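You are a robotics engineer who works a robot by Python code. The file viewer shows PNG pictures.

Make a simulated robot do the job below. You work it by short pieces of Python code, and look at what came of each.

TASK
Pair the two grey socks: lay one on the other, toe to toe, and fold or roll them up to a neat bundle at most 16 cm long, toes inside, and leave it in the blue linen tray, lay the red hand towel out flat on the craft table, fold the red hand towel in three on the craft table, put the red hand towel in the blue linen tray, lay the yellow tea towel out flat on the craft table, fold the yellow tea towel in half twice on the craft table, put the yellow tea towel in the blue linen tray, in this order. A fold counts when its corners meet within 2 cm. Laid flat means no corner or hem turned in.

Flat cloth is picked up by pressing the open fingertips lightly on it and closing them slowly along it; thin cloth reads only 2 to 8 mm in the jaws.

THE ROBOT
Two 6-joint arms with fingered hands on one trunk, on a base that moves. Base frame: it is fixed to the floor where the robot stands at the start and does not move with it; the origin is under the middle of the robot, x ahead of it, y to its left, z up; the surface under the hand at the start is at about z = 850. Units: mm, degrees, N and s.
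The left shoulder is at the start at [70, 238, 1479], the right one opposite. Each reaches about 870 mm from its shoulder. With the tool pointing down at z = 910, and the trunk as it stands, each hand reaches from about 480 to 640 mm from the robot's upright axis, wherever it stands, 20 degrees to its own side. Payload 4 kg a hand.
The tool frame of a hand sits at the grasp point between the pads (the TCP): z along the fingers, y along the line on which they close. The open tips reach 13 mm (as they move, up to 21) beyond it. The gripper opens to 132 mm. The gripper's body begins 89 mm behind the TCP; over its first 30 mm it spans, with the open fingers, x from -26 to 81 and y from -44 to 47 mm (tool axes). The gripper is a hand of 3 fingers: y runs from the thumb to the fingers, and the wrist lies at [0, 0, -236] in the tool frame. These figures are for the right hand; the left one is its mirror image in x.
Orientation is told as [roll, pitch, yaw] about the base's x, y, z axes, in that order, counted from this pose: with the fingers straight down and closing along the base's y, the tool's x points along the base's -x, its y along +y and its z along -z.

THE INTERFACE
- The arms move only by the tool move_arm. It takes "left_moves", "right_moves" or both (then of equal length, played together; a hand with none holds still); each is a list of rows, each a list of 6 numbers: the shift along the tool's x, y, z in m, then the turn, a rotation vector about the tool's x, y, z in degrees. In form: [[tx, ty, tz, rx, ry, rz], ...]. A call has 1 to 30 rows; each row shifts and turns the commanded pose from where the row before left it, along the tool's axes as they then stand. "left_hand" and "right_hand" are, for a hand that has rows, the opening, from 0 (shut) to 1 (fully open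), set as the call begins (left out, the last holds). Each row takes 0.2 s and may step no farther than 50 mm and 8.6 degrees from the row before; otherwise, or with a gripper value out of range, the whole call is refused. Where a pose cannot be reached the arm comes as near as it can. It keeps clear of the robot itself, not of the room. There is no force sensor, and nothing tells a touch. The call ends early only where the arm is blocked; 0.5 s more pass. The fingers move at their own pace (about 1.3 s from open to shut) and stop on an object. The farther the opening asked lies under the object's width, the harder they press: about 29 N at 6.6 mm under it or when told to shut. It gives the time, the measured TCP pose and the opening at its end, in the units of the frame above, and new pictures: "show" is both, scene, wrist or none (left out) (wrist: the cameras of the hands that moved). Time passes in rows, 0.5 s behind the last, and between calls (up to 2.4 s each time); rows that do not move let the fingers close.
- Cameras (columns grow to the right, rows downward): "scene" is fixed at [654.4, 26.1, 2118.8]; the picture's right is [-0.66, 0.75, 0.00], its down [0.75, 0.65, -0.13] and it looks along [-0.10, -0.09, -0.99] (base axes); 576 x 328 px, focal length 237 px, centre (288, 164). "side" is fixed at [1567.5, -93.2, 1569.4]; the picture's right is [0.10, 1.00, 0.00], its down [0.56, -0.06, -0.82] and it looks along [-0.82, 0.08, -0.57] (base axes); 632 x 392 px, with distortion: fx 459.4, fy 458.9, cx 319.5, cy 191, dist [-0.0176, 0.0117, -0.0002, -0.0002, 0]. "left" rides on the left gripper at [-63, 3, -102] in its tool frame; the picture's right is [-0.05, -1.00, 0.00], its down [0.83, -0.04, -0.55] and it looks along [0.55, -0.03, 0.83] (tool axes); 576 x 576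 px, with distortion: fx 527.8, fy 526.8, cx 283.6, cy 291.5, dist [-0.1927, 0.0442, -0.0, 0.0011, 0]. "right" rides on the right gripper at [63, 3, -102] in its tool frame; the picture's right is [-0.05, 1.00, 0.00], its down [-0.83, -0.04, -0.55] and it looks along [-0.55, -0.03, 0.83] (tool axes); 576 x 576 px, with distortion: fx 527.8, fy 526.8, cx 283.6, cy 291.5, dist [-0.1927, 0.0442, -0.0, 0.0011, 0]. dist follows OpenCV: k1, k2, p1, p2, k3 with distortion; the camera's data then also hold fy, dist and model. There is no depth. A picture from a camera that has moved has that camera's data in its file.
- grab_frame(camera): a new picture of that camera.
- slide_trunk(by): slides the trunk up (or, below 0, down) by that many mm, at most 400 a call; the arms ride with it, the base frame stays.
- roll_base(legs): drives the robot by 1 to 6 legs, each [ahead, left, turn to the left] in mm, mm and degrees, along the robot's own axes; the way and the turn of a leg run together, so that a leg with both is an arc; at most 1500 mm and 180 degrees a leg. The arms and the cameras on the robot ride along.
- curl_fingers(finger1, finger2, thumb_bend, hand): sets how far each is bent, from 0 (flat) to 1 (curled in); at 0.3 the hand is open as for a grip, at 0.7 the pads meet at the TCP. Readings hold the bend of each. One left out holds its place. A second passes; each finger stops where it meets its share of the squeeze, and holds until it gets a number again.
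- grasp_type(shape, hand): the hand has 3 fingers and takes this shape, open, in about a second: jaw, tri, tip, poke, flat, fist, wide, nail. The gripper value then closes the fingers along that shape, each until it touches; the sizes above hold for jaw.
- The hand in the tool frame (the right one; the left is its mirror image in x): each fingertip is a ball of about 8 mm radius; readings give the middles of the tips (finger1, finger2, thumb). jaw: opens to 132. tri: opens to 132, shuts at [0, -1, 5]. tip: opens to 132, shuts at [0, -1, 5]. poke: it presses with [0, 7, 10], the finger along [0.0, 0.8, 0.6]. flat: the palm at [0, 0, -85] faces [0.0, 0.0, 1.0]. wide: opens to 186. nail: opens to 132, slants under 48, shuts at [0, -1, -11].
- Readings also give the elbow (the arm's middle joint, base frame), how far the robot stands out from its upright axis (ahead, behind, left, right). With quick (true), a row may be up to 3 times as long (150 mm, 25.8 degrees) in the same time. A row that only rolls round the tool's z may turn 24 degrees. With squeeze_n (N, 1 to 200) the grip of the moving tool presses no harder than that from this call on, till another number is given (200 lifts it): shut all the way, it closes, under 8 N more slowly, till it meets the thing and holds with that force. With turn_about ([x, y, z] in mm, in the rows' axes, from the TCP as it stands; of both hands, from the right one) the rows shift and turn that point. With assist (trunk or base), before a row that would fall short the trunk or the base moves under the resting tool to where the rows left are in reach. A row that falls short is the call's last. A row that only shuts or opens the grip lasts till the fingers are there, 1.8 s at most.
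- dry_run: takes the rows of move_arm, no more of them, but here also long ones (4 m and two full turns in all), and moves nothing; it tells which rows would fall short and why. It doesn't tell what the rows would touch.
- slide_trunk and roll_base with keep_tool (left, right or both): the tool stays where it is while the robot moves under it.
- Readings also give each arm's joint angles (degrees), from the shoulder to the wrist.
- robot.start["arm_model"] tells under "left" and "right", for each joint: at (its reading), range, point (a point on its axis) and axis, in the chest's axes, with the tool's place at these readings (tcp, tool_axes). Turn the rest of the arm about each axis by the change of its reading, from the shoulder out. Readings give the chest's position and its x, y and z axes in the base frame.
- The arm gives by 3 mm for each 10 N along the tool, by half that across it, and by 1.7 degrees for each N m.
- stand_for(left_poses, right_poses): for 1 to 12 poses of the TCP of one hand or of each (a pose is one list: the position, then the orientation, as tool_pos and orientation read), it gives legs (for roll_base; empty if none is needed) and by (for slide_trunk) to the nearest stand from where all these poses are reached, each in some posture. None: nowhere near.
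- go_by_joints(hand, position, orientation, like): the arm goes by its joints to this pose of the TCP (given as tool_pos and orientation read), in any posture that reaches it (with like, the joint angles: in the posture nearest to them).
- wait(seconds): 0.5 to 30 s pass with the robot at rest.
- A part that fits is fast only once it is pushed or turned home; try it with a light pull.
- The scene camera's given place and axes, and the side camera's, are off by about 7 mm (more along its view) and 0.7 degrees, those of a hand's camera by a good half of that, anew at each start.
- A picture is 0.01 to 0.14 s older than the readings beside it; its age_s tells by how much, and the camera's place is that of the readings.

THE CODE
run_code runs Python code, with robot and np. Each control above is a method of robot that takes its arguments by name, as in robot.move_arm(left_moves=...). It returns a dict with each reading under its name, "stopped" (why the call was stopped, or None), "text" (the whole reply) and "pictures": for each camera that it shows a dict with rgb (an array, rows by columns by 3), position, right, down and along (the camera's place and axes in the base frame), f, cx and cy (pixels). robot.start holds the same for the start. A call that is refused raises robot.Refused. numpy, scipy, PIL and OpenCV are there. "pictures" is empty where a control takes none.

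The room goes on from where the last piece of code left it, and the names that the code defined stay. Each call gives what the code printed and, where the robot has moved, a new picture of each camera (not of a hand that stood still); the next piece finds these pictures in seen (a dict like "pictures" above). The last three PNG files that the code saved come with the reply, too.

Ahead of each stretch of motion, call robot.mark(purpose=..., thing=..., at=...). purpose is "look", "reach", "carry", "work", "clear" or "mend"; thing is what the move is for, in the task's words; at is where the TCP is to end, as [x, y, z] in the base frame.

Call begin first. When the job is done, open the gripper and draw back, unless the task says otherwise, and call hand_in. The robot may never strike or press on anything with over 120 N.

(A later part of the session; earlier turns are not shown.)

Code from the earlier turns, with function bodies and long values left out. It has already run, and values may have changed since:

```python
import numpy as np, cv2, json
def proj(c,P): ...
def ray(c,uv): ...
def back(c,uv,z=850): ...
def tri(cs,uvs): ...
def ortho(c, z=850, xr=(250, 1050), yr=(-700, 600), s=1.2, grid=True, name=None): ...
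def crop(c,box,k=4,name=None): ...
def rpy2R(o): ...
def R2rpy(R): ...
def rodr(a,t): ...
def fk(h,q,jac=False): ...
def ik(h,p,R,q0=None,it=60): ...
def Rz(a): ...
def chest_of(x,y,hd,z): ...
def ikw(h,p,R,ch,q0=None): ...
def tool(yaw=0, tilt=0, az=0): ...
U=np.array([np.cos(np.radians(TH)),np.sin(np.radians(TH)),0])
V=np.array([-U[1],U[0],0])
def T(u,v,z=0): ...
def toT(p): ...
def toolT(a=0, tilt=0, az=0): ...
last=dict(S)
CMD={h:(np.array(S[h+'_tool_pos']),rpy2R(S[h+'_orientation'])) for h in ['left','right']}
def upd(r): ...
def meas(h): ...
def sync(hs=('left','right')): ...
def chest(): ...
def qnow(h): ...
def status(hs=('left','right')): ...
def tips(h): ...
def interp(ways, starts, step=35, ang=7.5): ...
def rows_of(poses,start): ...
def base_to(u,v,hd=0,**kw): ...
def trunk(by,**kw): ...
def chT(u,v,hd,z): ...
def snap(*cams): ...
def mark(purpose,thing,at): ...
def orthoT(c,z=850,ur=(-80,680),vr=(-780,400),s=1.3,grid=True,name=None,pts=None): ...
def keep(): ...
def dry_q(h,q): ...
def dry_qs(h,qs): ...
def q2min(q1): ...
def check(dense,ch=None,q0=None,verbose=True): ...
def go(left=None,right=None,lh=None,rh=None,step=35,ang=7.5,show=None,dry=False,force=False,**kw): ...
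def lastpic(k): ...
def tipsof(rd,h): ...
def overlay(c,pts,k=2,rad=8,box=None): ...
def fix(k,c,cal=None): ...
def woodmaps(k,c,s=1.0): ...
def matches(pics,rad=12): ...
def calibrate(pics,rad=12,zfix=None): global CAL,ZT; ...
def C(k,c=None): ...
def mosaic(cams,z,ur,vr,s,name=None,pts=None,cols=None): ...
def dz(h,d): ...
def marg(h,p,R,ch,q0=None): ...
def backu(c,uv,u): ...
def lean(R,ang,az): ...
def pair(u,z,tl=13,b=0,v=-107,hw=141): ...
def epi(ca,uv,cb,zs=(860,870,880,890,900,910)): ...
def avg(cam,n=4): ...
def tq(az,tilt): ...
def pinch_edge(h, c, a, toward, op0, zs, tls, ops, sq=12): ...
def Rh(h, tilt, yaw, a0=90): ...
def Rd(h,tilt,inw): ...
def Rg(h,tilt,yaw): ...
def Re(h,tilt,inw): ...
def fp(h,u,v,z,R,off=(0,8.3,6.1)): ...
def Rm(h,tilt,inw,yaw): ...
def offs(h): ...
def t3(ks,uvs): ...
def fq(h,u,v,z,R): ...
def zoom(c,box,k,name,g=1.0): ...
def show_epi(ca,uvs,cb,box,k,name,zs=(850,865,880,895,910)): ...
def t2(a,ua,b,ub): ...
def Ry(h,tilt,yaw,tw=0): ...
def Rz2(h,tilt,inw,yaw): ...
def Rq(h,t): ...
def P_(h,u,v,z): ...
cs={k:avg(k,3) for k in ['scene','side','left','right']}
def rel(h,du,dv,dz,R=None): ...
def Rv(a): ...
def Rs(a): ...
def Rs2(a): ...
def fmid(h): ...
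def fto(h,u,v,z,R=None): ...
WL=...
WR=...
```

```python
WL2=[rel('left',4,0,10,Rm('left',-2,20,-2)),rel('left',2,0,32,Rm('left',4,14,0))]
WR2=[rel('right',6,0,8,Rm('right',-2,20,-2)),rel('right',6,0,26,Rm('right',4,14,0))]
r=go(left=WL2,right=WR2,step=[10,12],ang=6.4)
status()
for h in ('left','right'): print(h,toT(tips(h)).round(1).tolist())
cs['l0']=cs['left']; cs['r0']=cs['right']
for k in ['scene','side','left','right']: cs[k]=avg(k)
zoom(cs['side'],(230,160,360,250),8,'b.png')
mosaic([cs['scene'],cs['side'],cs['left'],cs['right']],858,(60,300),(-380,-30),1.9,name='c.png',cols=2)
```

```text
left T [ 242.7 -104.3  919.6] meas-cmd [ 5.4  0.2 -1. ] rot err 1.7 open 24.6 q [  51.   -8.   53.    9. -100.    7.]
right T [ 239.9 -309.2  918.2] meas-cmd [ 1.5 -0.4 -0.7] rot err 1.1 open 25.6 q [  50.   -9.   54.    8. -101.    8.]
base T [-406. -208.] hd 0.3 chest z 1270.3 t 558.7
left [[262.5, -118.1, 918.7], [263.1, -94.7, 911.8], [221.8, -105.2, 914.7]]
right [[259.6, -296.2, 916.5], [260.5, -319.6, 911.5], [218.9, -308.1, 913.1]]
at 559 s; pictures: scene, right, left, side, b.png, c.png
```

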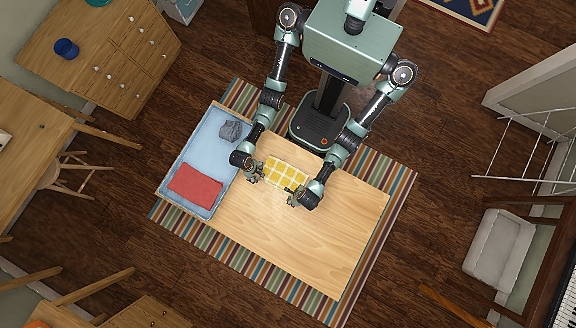

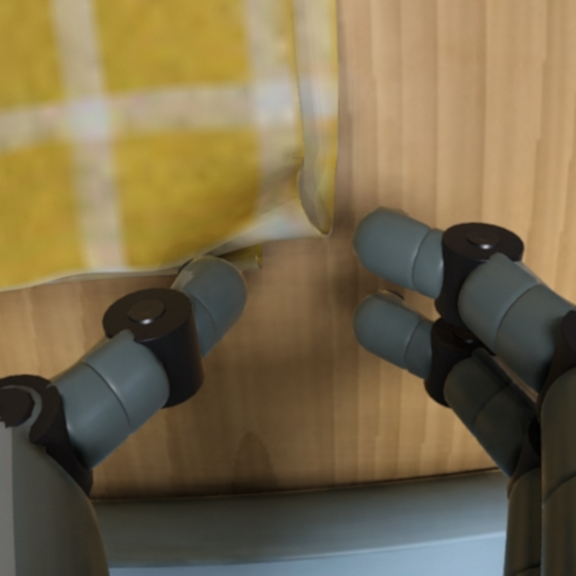

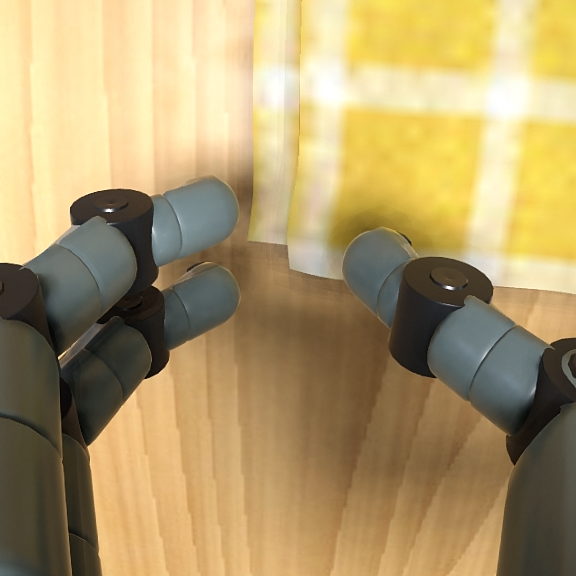

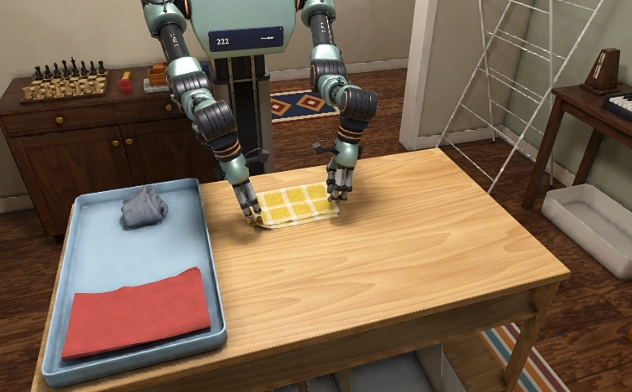

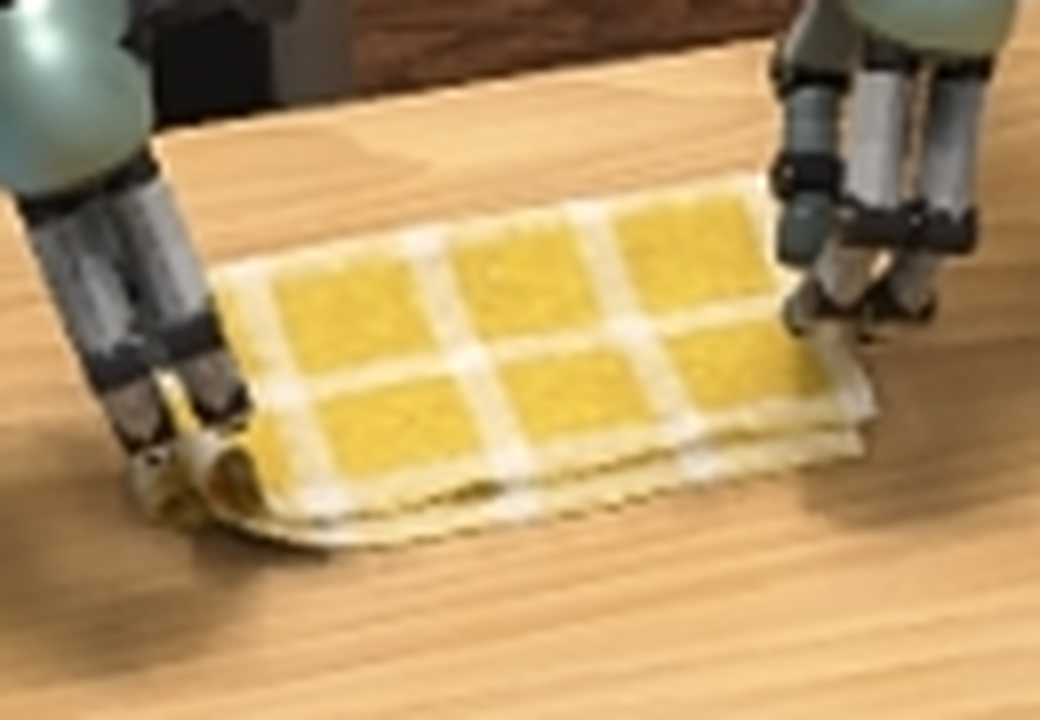

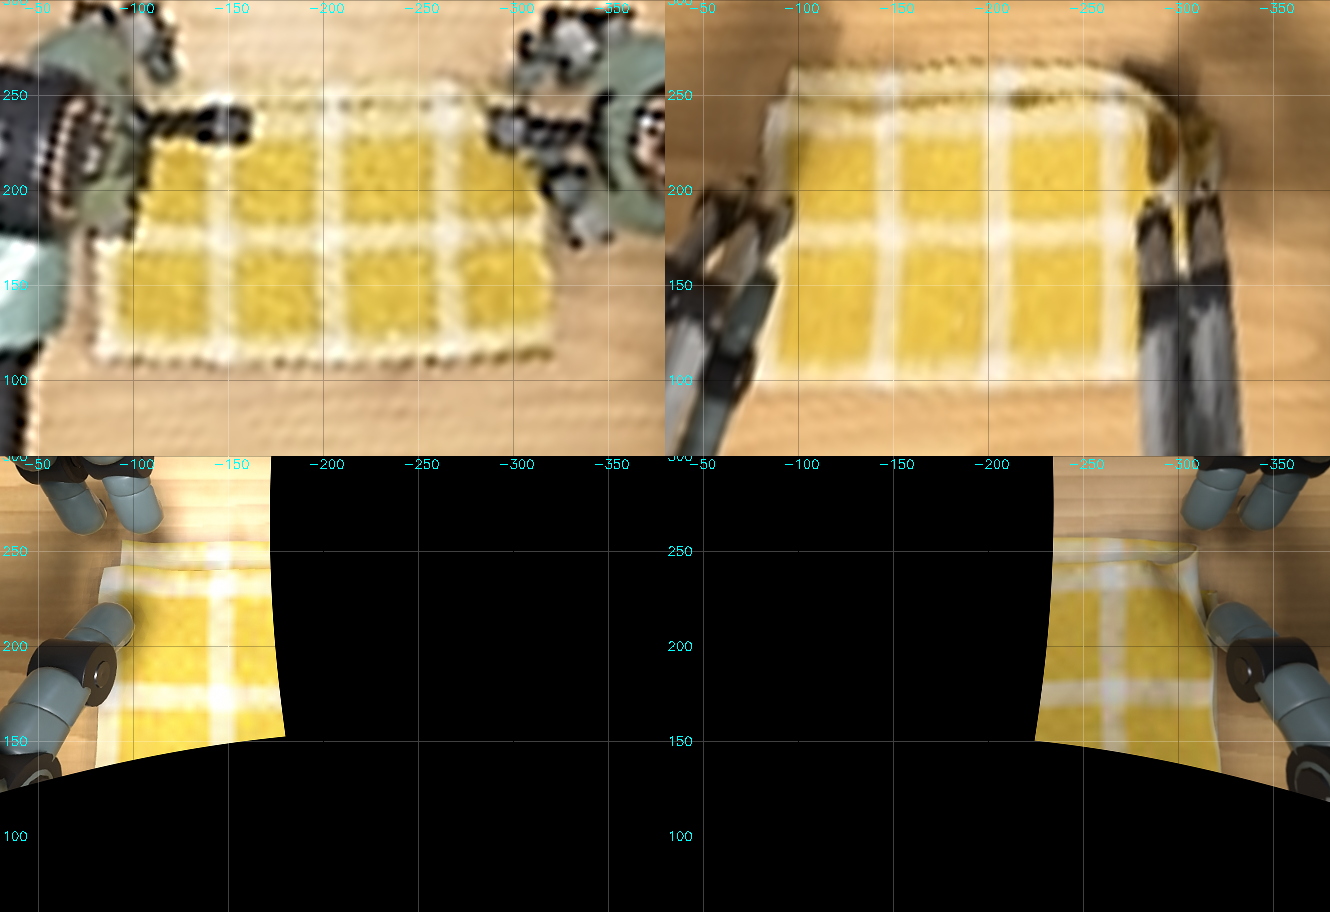

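```python
cs['l1']=cs['left']; cs['r1']=cs['right']; cs['s1']=cs['side']
print('T1',t3(['l1','s1'],[(247,240),(337.75,216.6)]),'L1',t3(['l1','s1'],[(289,268),(339.6,211.5)]))
mark('mend','yellow tea towel',T(218,-112,872))
upd(robot.curl_fingers(thumb_bend=.05,hand='left'))
upd(robot.curl_fingers(thumb_bend=.05,hand='right'))
for h in ('left','right'): print(h,last[h+'_fingertips'],toT(tips(h)).round(1).tolist())
```

```text
T1 (array([256.8, -92.4, 850.8]), [0.1, 0.1]) L1 (array([241.6, -82.9, 854. ]), [0.5, 0.5])
left [[-12.6, 20.0, 5.0], [11.8, 19.8, 6.0], [0.1, -84.6, -2.3]] [[262.3, -118.1, 919.0], [262.9, -94.7, 912.1], [157.9, -102.2, 918.0]]
right [[12.0, 19.6, 5.8], [-12.0, 20.2, 4.9], [-0.2, -67.9, 3.2]] [[259.4, -295.9, 916.7], [260.3, -319.4, 911.7], [172.1, -308.5, 911.8]]
at 561 s; pictures: scene, right, left, side
```

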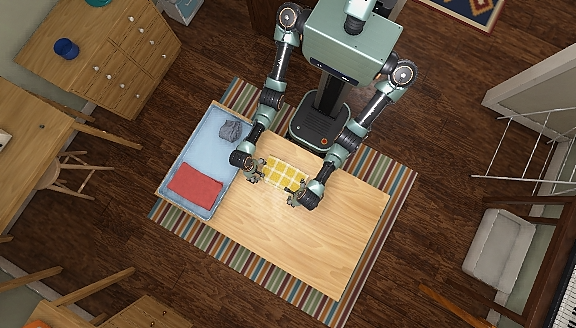

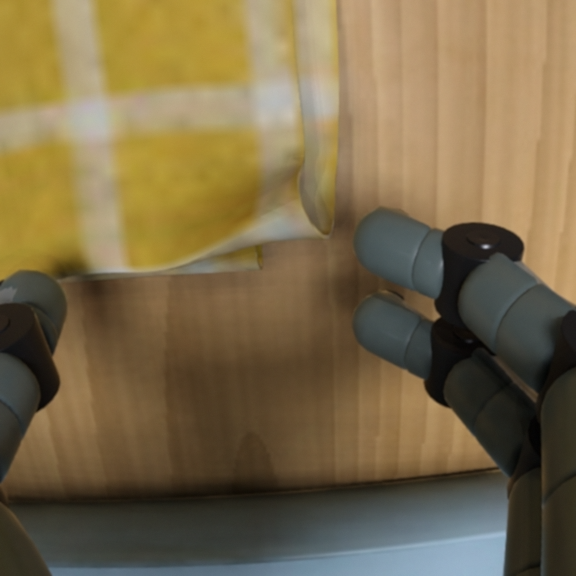

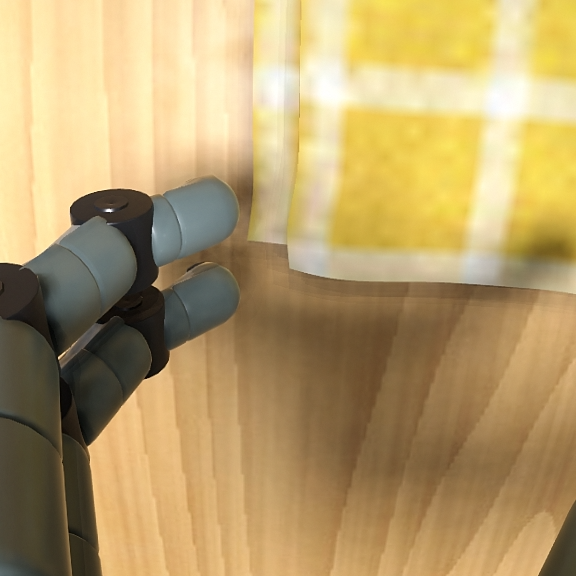

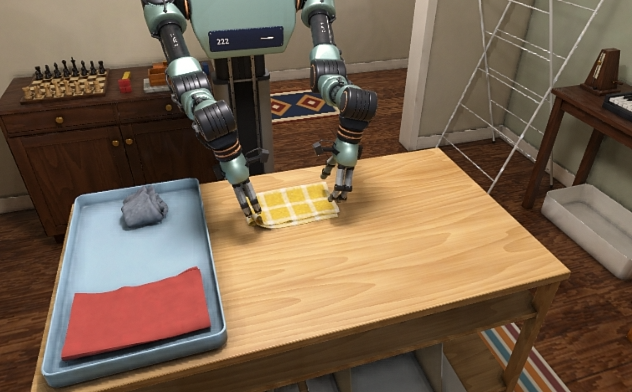

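```python
for k in ['side','left','right']: cs[k]=avg(k,6)
S=lambda x,y:(230+x/8-0.5,160+y/8-0.5)
for a,b in [((330,235),S(196,485)),((318,231),S(197,458)),((300,190),S(240,455)),((338,160),S(270,535)),((340,90),S(330,548)),((262,268),S(150,515))]:
    print(a,t3(['right','side'],[a,b]))
zoom(cs['right'],(180,60,400,300),4,'a.png'); zoom(cs['side'],(240,200,285,235),20,'b.png')
```

```text
(330, 235) (array([ 250. , -305.7,  881.4]), [1.5, 1.5])
(318, 231) (array([ 245.7, -303.4,  887.9]), [2.2, 2.2])
(300, 190) (array([ 241.7, -290.9,  883.8]), [0.9, 0.9])
(338, 160) (array([ 255.7, -285.4,  861.9]), [1.2, 1.2])
(340, 90) (array([ 257.9, -265.3,  854.3]), [3.3, 3.3])
(262, 268) (array([ 229.5, -320. ,  857.7]), [0.3, 0.3])
at 561 s; pictures: a.png, b.png
```

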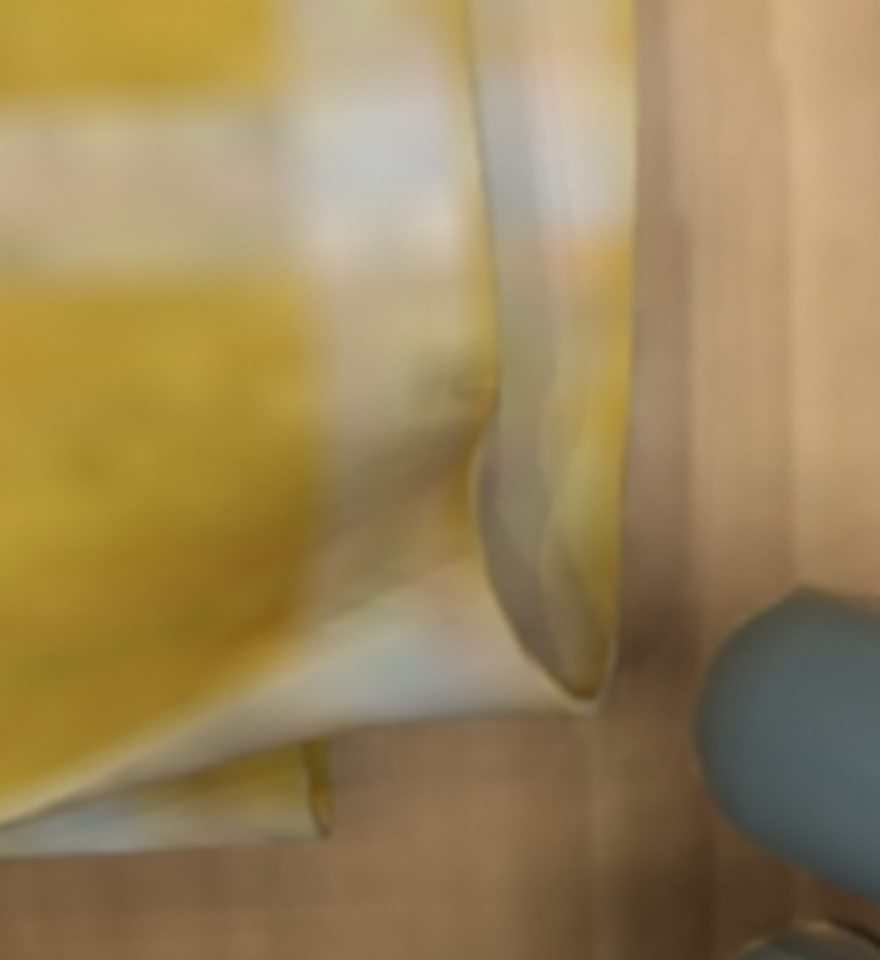

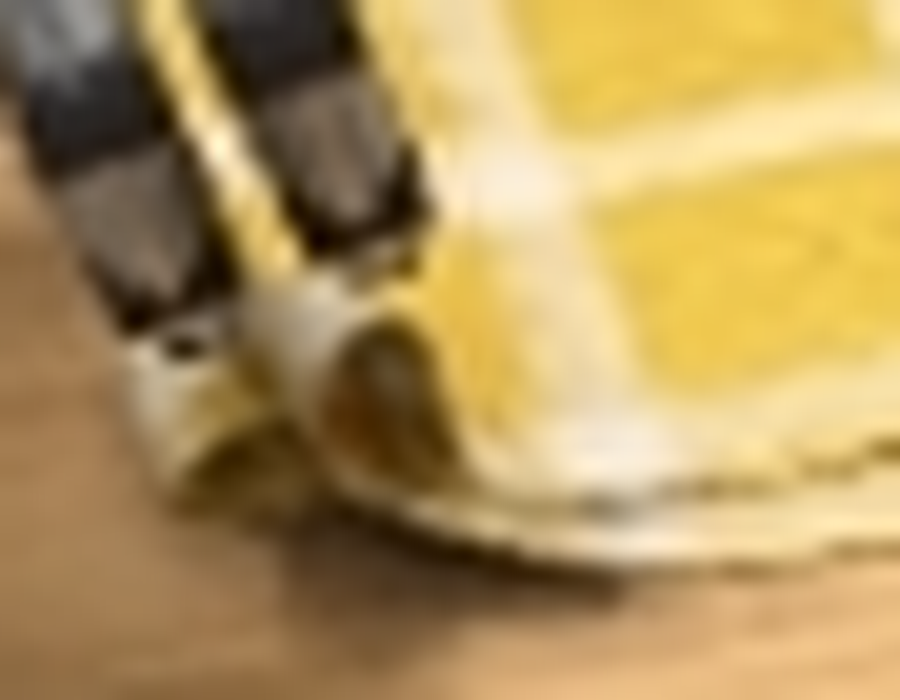

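```python
def outer(h): 
    t=toT(tips(h))[:2]; return t[np.argmax(t[:,1])] if h=='left' else t[np.argmin(t[:,1])]
def fo(h,u,v,z,R,o=None):
    ft=np.array(last[h+'_fingertips'])[1]
    o=offs(h) if o is None else np.array(o)
    return (T(u-o[0],v-o[1],z-o[2])-R@ft,R)
RL=Rm('left',2,12,0); RR=Rm('right',2,12,0)
WL=[fo('left',268,-104,885,RL,(1,0,0))]; WR=[fo('right',265,-302,895,RR,(0,0,0))]
r=go(left=WL,right=WR,step=12,ang=6,squeeze_n=30)
status()
for h in ('left','right'): print(h,last[h+'_fingertips'],toT(tips(h)).round(1).tolist())
```

```text
left T [ 251.3 -116.2  890.3] meas-cmd [ 4.7 -0.9 -2.3] rot err 1.4 open 104.1 q [ 56.  -9.  39.   7. -93.   7.]
right T [ 243.6 -293.2  900.8] meas-cmd [-0.5 -2.  -0.8] rot err 1.1 open 96.0 q [ 54. -11.  44.   6. -96.   9.]
base T [-406. -208.] hd 0.3 chest z 1270.3 t 562.4
left [[-12.6, 20.0, 5.0], [11.8, 19.8, 6.0], [0.7, -98.4, -8.9]] [[271.1, -129.9, 888.5], [271.5, -106.3, 882.3], [152.8, -111.8, 897.0]]
right [[12.0, 19.6, 5.8], [-12.0, 20.2, 4.9], [0.1, -90.3, -3.8]] [[263.2, -280.0, 898.0], [264.1, -303.7, 893.9], [153.3, -294.7, 903.0]]
at 562 s; pictures: scene, right, left, side
```

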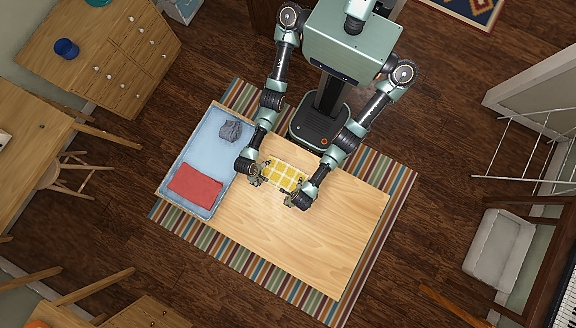

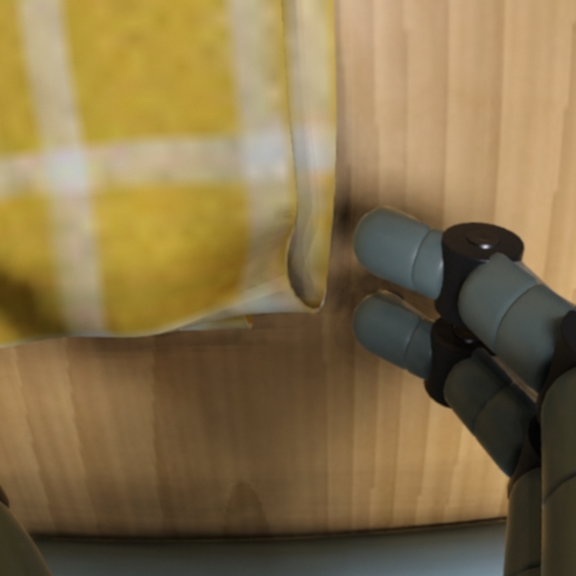

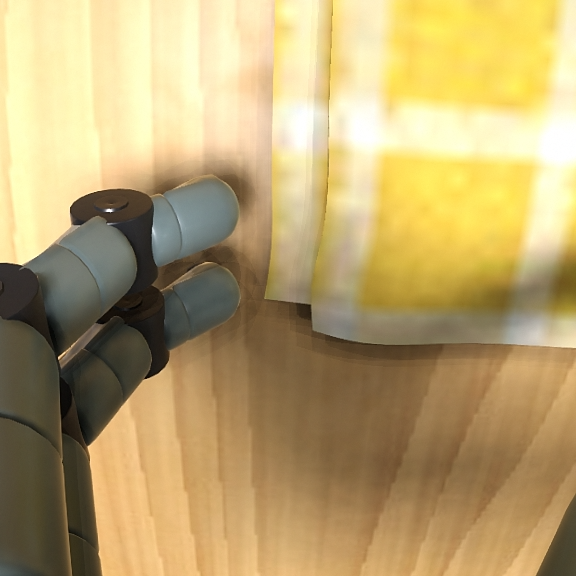

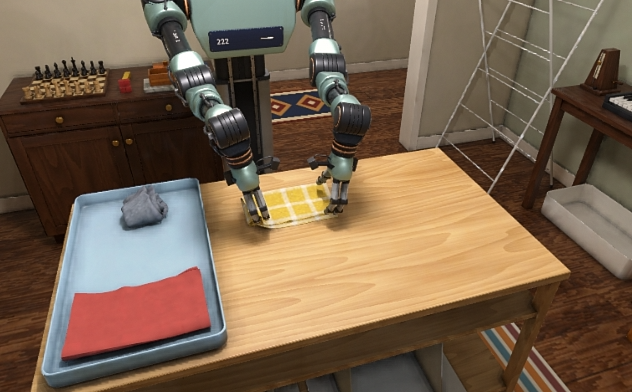

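```python
def oto(h,u,v,z,R=None):
    d=np.array([u,v,z])-outer(h); return rel(h,*d,R)
r=go(left=[oto('left',267,-104,858.4)],right=[oto('right',262,-302,876)],step=9)
status()
for h in ('left','right'): print(h,last[h+'_fingertips'],toT(tips(h)).round(1).tolist())
```

```text
left T [ 247.7 -113.5  866.1] meas-cmd [ 5.4 -0.4 -2.6] rot err 1.2 open 104.1 q [ 54.  -9.  37.   7. -90.   6.]
right T [ 242.3 -291.6  882.8] meas-cmd [ 0.3 -2.  -0.9] rot err 1.2 open 105.0 q [ 53. -11.  42.   6. -93.   8.]
base T [-406. -208.] hd 0.3 chest z 1270.3 t 563.7
left [[-12.6, 20.0, 5.0], [11.9, 18.8, 5.7], [0.5, -96.6, -8.6]] [[267.5, -127.3, 864.3], [266.8, -103.4, 858.5], [151.0, -109.6, 872.3]]
right [[12.0, 19.6, 5.8], [-12.0, 20.2, 4.9], [0.4, -98.0, -9.8]] [[261.9, -278.4, 880.0], [262.8, -302.1, 875.8], [144.2, -294.1, 890.8]]
at 564 s; pictures: scene, right, left, side
```

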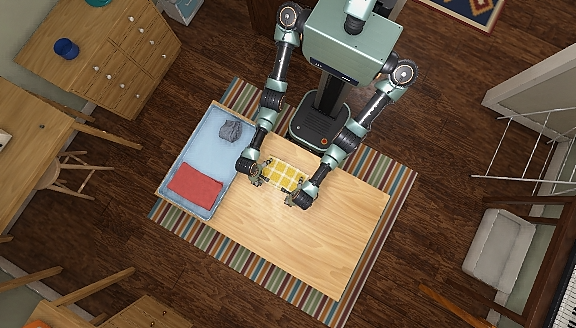

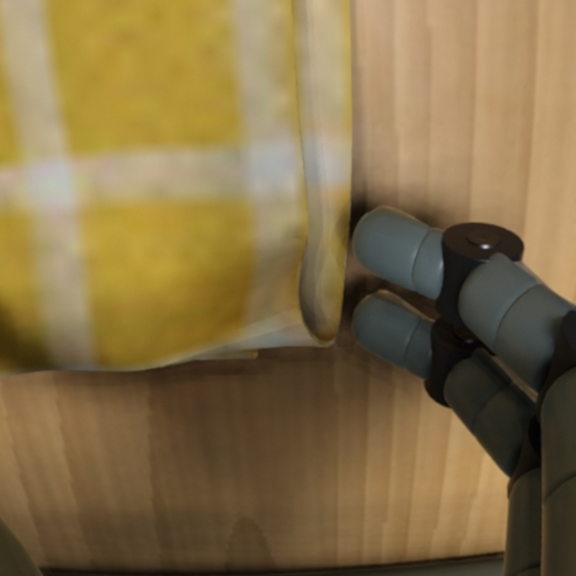

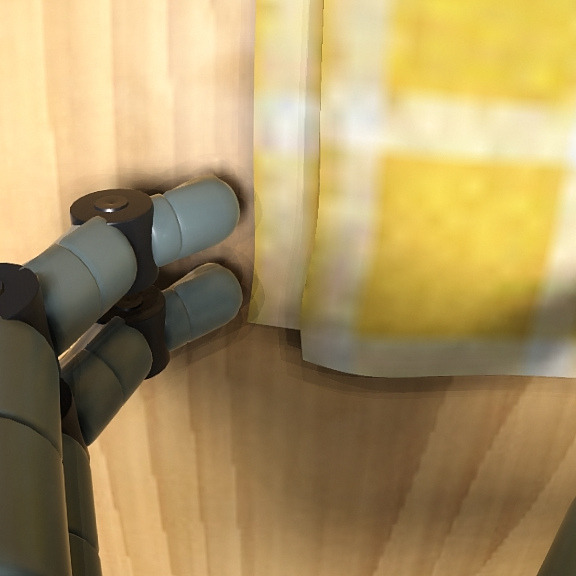

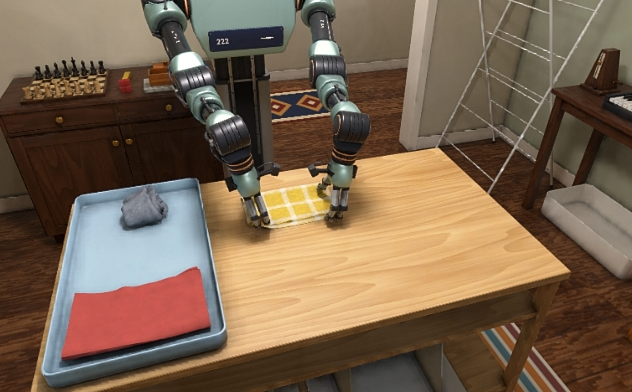

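```python
def opiv(h,u,v,z,R):
    # move so that outer finger goes to (u,v,z), turning to R about it (relative to command)
    ft=np.array(last[h+'_fingertips'])[1]; d=np.array([u,v,z])-outer(h)
    p0,R0_=CMD[h]; return (p0+R0_@ft-R@ft+U*d[0]+V*d[1]+np.array([0,0,d[2]]),R)
r=go(left=[opiv('left',246,-102,858.8,Rm('left',-2,12,0))],right=[opiv('right',243,-303,876,Rm('right',1,12,0))],step=3.6)
status()
for h in ('left','right'): print(h,last[h+'_fingertips'],toT(tips(h)).round(1).tolist())
for k in ['scene','side','left','right']: cs[k]=avg(k)
zoom(cs['side'],(230,160,360,250),8,'b.png')
mosaic([cs['scene'],cs['side'],cs['left'],cs['right']],856,(60,300),(-380,-30),1.9,name='c.png',cols=2)
```

```text
left T [ 226.8 -110.4  869. ] meas-cmd [ 4.5  1.1 -1.4] rot err 1.5 open 104.9 q [ 53.  -9.  40.   7. -96.   7.]
right T [ 223.1 -290.8  883.8] meas-cmd [ 0.3 -0.3 -0.4] rot err 1.2 open 105.1 q [ 49. -11.  50.   4. -98.   9.]
base T [-406. -208.] hd 0.3 chest z 1270.3 t 565.3
left [[-12.6, 20.0, 5.0], [12.2, 19.5, 6.3], [0.2, -97.1, -10.2]] [[246.4, -124.1, 865.6], [246.0, -100.1, 859.2], [130.4, -106.5, 884.2]]
right [[12.0, 19.6, 5.8], [-12.0, 20.2, 4.9], [0.4, -98.0, -9.8]] [[242.6, -277.7, 880.6], [243.3, -301.4, 876.5], [125.1, -293.2, 893.6]]
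at 565 s; pictures: scene, right, left, side, b.png, c.png
```

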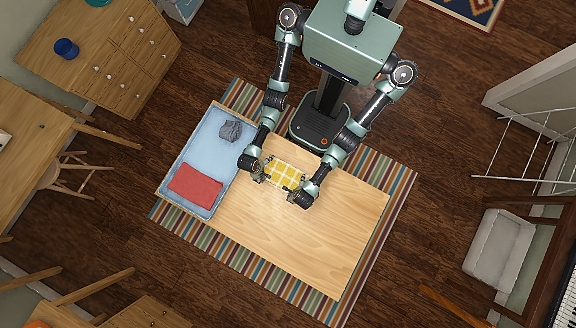

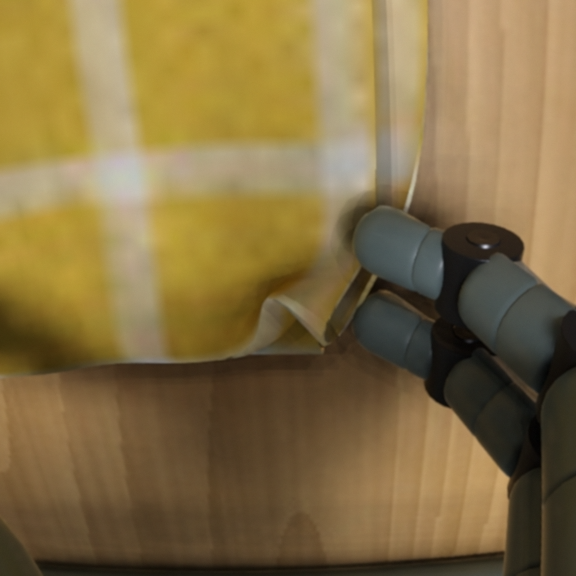

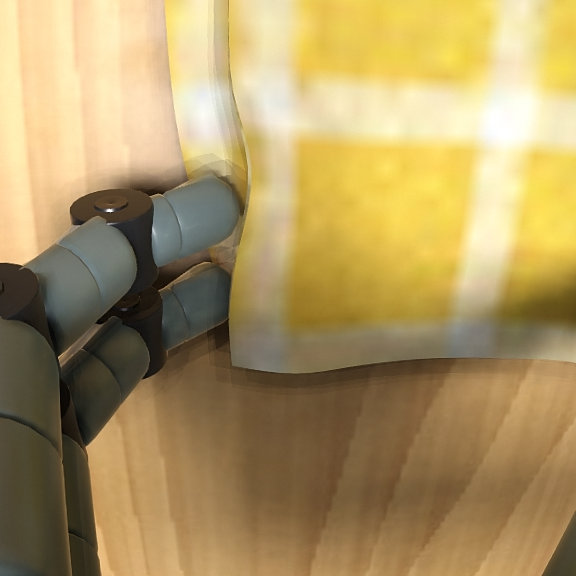

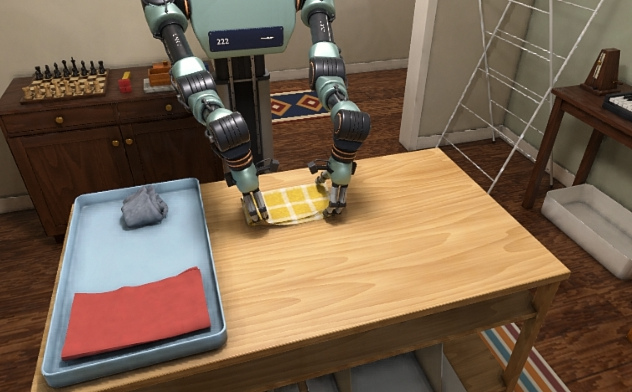

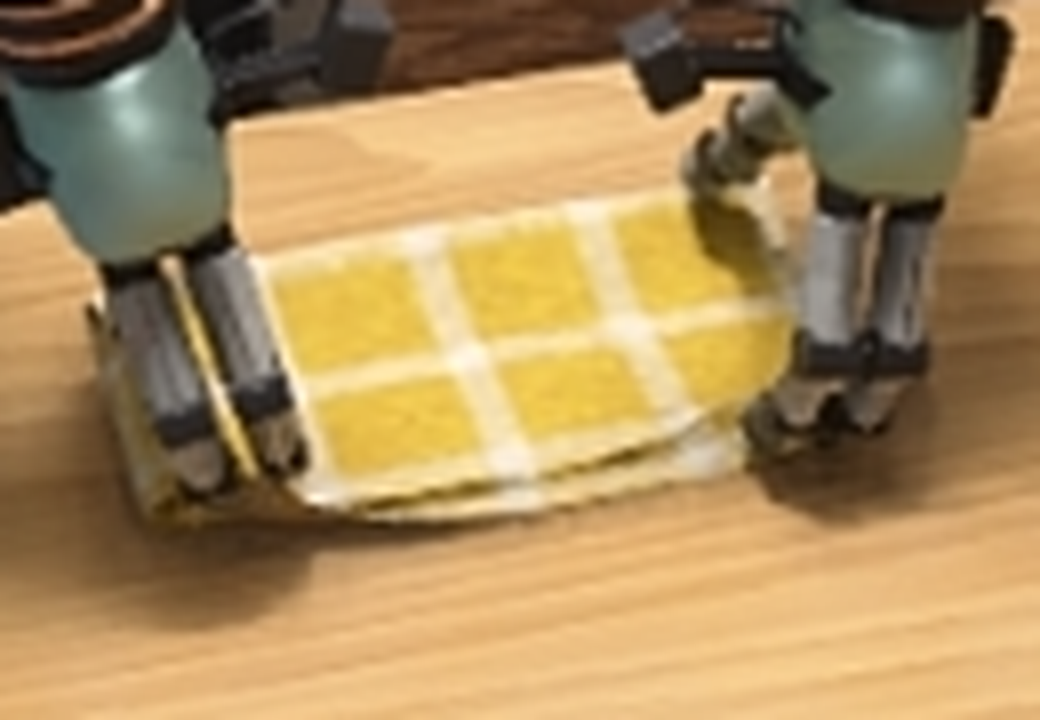

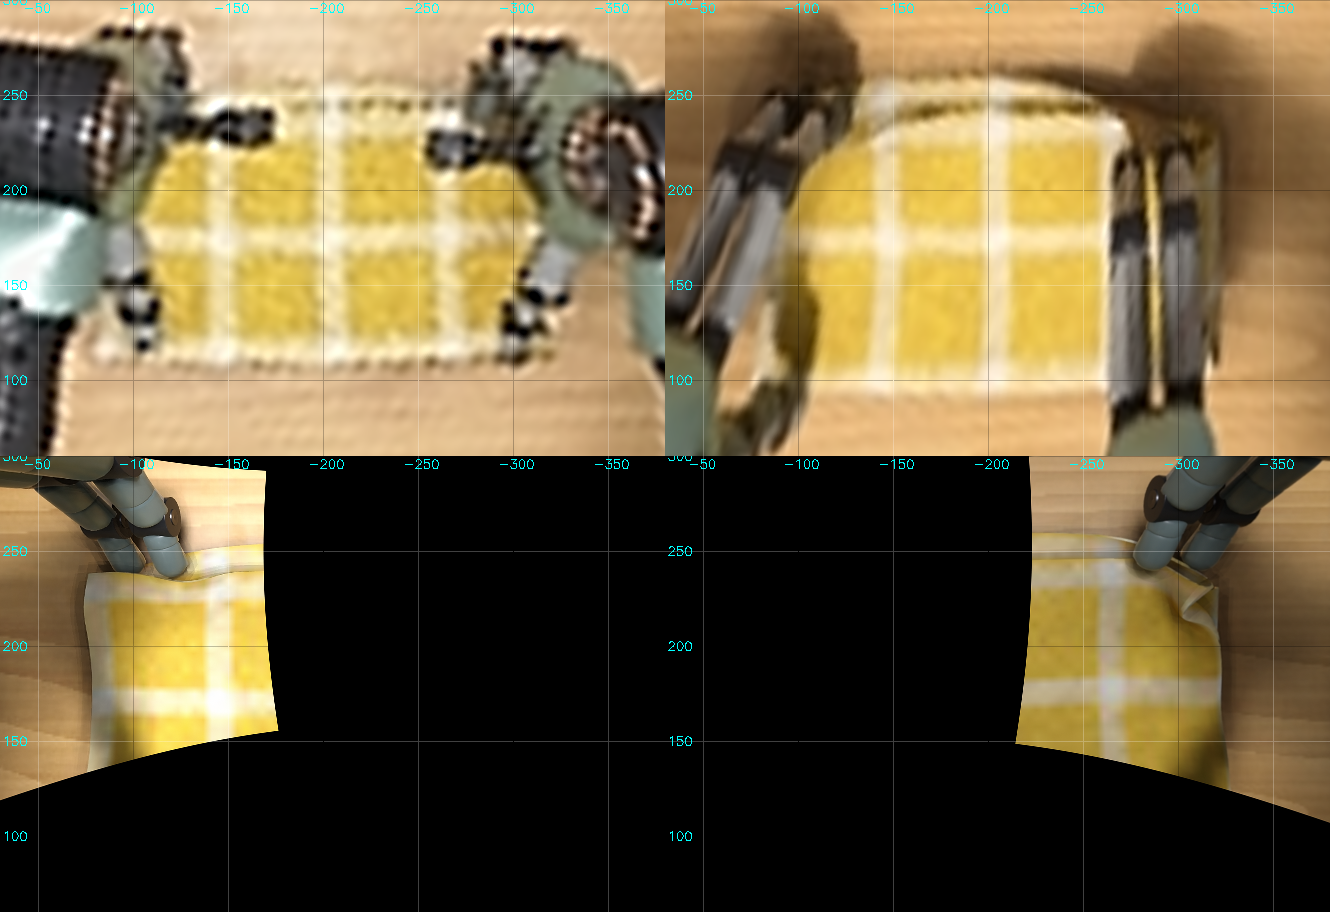

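```python
RL=Rm('left',-11,25,0); RR=Rd('right',6,14)
WL=[opiv('left',246,-101,859.0,Rm('left',-4,15,0)),opiv('left',242,-101,859.0,RL)]
WR=[rel('right',10,-2,22,Rm('right',4,13,-10)),(T(238,-301,914),RR)]
d=go(left=WL,right=WR,step=12,ang=8.3,dry=True)
```

```text
left 13 rows; bad [] qmin [  48.   -9.   32.    7. -100.    7.] qmax [ 57.  -4.  50.  23. -98.   9.]
right 13 rows; bad [] qmin [  44.  -12.   60.    3. -101.   12.] qmax [  45.  -10.   64.    7. -101.   98.]
every row is in reach
left fingertips at the last pose, as now bent (base frame): [[634.0, 10.0, 869.0], [627.0, 30.0, 858.0], [519.0, 5.0, 902.0]]
right fingertips at the last pose, as now bent (base frame): [[683.0, -181.0, 905.0], [660.0, -186.0, 902.0], [644.0, -76.0, 946.0]]
at 565 s; pictures: scene, side
```

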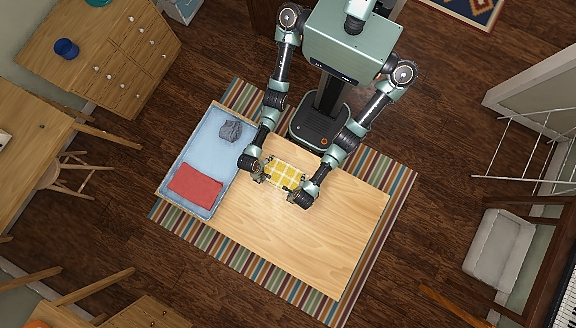

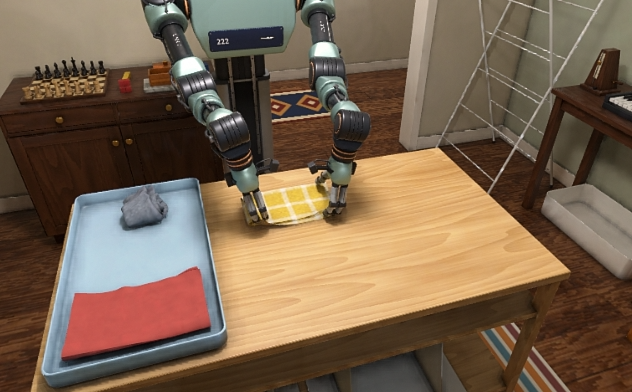

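```python
mark('mend','yellow tea towel',WR[-1][0])
r=go(left=WL,right=WR,step=12,ang=8.3,rh=0.27)
status()
for h in ('left','right'): print(h,last[h+'_fingertips'],toT(tips(h)).round(1).tolist())
for k in ['scene','side','left','right']: cs[k]=avg(k)
zoom(cs['side'],(230,160,360,250),8,'b.png')
mosaic([cs['scene'],cs['side'],cs['left'],cs['right']],856,(60,300),(-380,-30),1.9,name='c.png',cols=2)
```

```text
['left hand out of reach, approached as far as the arm can: row 13 (row 13: the arm is stretched; short by 5.0 mm and 0.0 degrees)']
Traceback (most recent call last):
  File "code237", line 2, in <module>
    r=go(left=WL,right=WR,step=12,ang=8.3,rh=0.27)
  File "code11", line 34, in go
    print(msgs); sync(list(d)); raise RuntimeError('stopped')
                                ^^^^^^^^^^^^^^^^^^^^^^^^^^^^^
RuntimeError: stopped
at 568 s; pictures: scene, right, left, side
```

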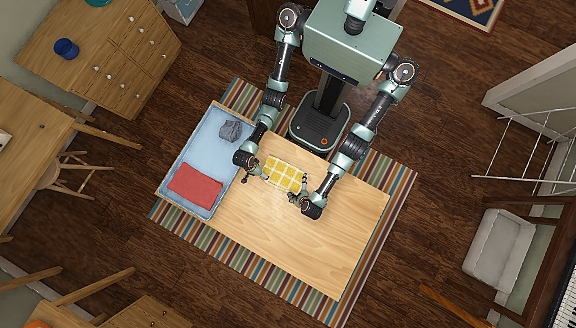

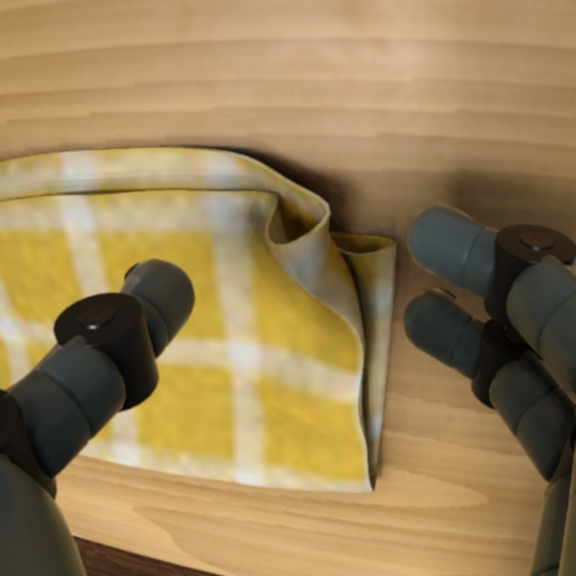

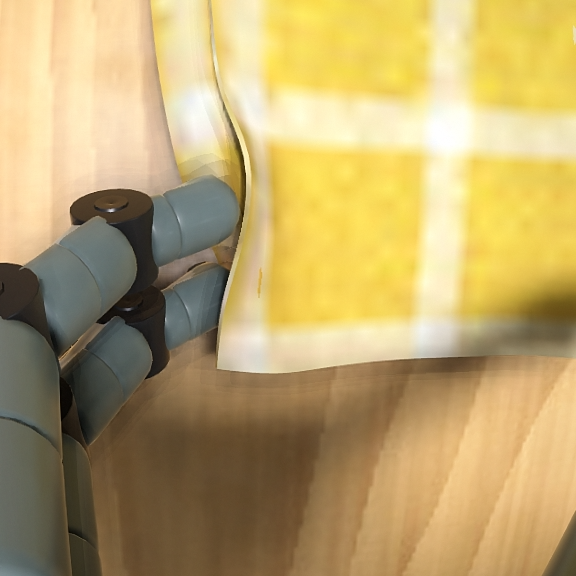

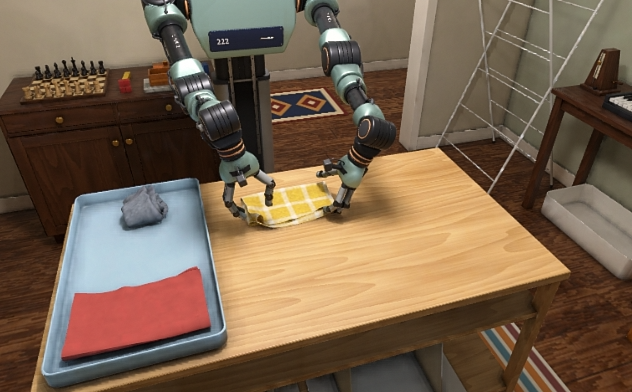

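```python
status()
for h in ('left','right'): print(h,last[h+'_fingertips'],toT(tips(h)).round(1).tolist())
for k in ['scene','side','left','right']: cs[k]=avg(k)
zoom(cs['side'],(230,160,360,250),8,'b.png')
mosaic([cs['scene'],cs['side'],cs['left'],cs['right']],862,(60,300),(-380,-30),1.9,name='c.png',cols=2)
```

```text
left T [ 219.1 -109.6  875.2] meas-cmd [0. 0. 0.] rot err 0.0 open 104.9 q [ 64.  -3.  17.  24. -92.   4.]
right T [ 239.3 -301.   913.7] meas-cmd [0. 0. 0.] rot err 0.0 open 50.7 q [ 48. -10.  57.   7. -99.  98.]
base T [-406. -208.] hd 0.3 chest z 1270.3 t 568.4
left [[-12.6, 20.0, 5.0], [12.2, 19.5, 6.3], [0.2, -97.1, -10.2]] [[238.8, -123.2, 872.1], [236.1, -101.3, 860.7], [125.7, -104.6, 903.1]]
right [[11.9, 33.0, 5.5], [-11.8, 32.7, 4.4], [0.2, -33.6, 3.5]] [[252.6, -331.6, 901.6], [228.9, -331.9, 900.7], [238.7, -267.6, 918.3]]
at 568 s; pictures: b.png, c.png
```

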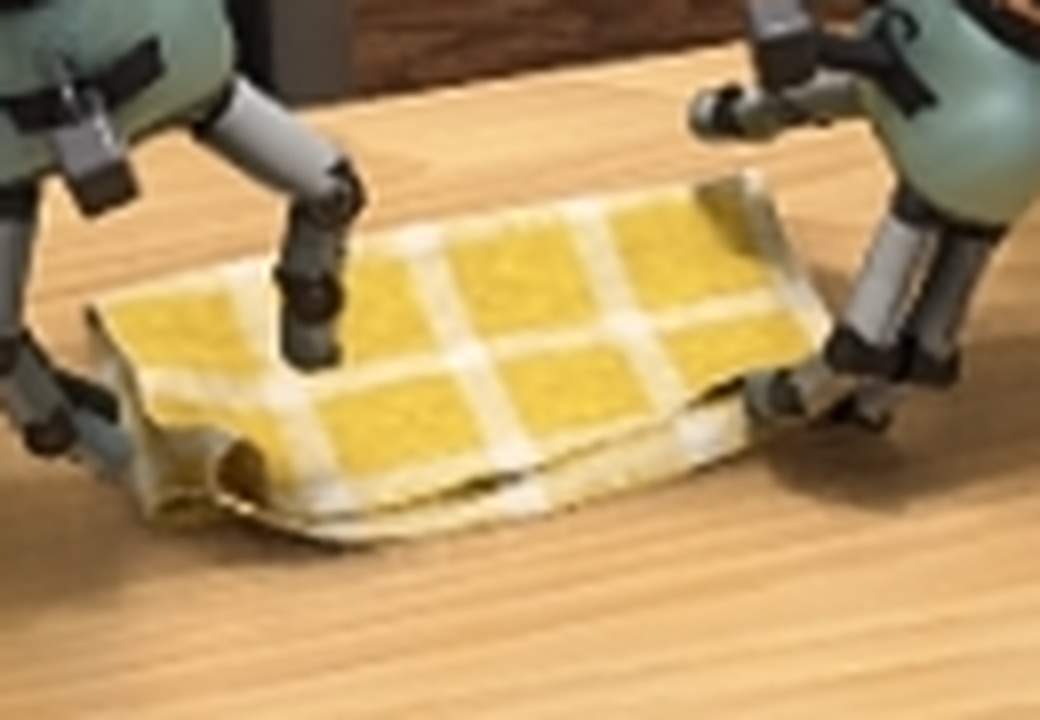

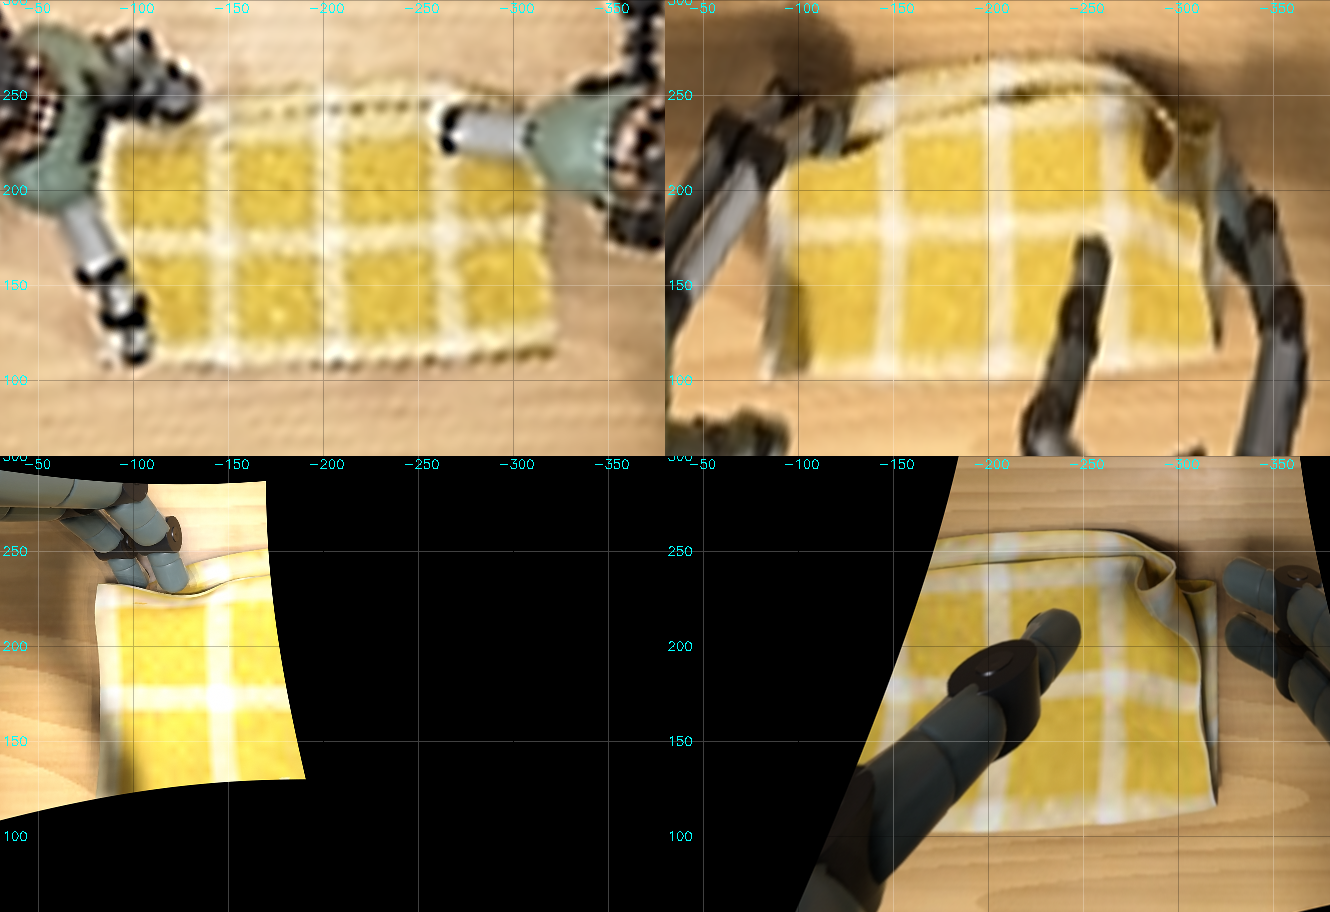

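```python
for a,b in [((285,243),S(240,440)),((330,210),S(210,480)),((278,197),S(270,490)),((268,230),S(262,455)),((397,240),S(150,515)),((360,252),S(175,497)),((362,340),S(140,400))]:
    print(a,t3(['right','side'],[a,b]))
```

```text
(285, 243) (array([ 243. , -291.4,  890.8]), [0.2, 0.2])
(330, 210) (array([ 250.4, -302.4,  883.2]), [0.3, 0.3])
(278, 197) (array([ 250.3, -285.1,  875.1]), [0.4, 0.4])
(268, 230) (array([ 243.7, -285. ,  884.2]), [0.3, 0.3])
(397, 240) (array([ 233.4, -320.2,  860.7]), [0.0, 0.0])
(360, 252) (array([ 228.9, -310.1,  862.4]), [1.3, 1.3])
(362, 340) (array([ 214.3, -315.4,  890.9]), [2.1, 2.1])
at 568 s; pictures: none, as the robot has not moved
```

```python
mark('mend','yellow tea towel',T(238,-294,884))
r=go(right=[(T(237,-294,884),RR)],step=12)
r=go(right=[(T(237,-294,884),RR)],rh=0,squeeze_n=17)
upd(robot.curl_fingers(thumb_bend=.8,hand='left'))
upd(robot.wait(seconds=0.8))
status()
for h in ('left','right'): print(h,last[h+'_fingertips'],toT(tips(h)).round(1).tolist())
for k in ['scene','side','left','right']: cs[k]=avg(k)
zoom(cs['side'],(230,160,360,250),8,'b.png')
```

```text
left T [ 219.  -109.8  875.1] meas-cmd [ 0.  -0.2 -0.1] rot err 0.0 open 6.4 q [ 64.  -3.  17.  24. -92.   4.]
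right T [ 236.5 -294.6  883.1] meas-cmd [-0.4 -0.7 -0.9] rot err 0.4 open 0.0 q [ 45. -11.  56.   6. -95.  98.]
base T [-406. -208.] hd 0.3 chest z 1270.3 t 573.6
left [[-12.5, 21.4, 5.2], [12.2, 19.5, 6.3], [-0.1, 6.7, -5.9]] [[240.1, -123.4, 871.5], [236.1, -101.5, 860.6], [226.7, -107.4, 879.1]]
right [[11.7, 4.8, 5.7], [-12.1, 4.6, 5.9], [-0.5, -10.3, 4.6]] [[248.8, -297.9, 877.6], [225.2, -297.6, 875.0], [236.2, -283.5, 881.2]]
at 574 s; pictures: scene, right, left, side, b.png
```

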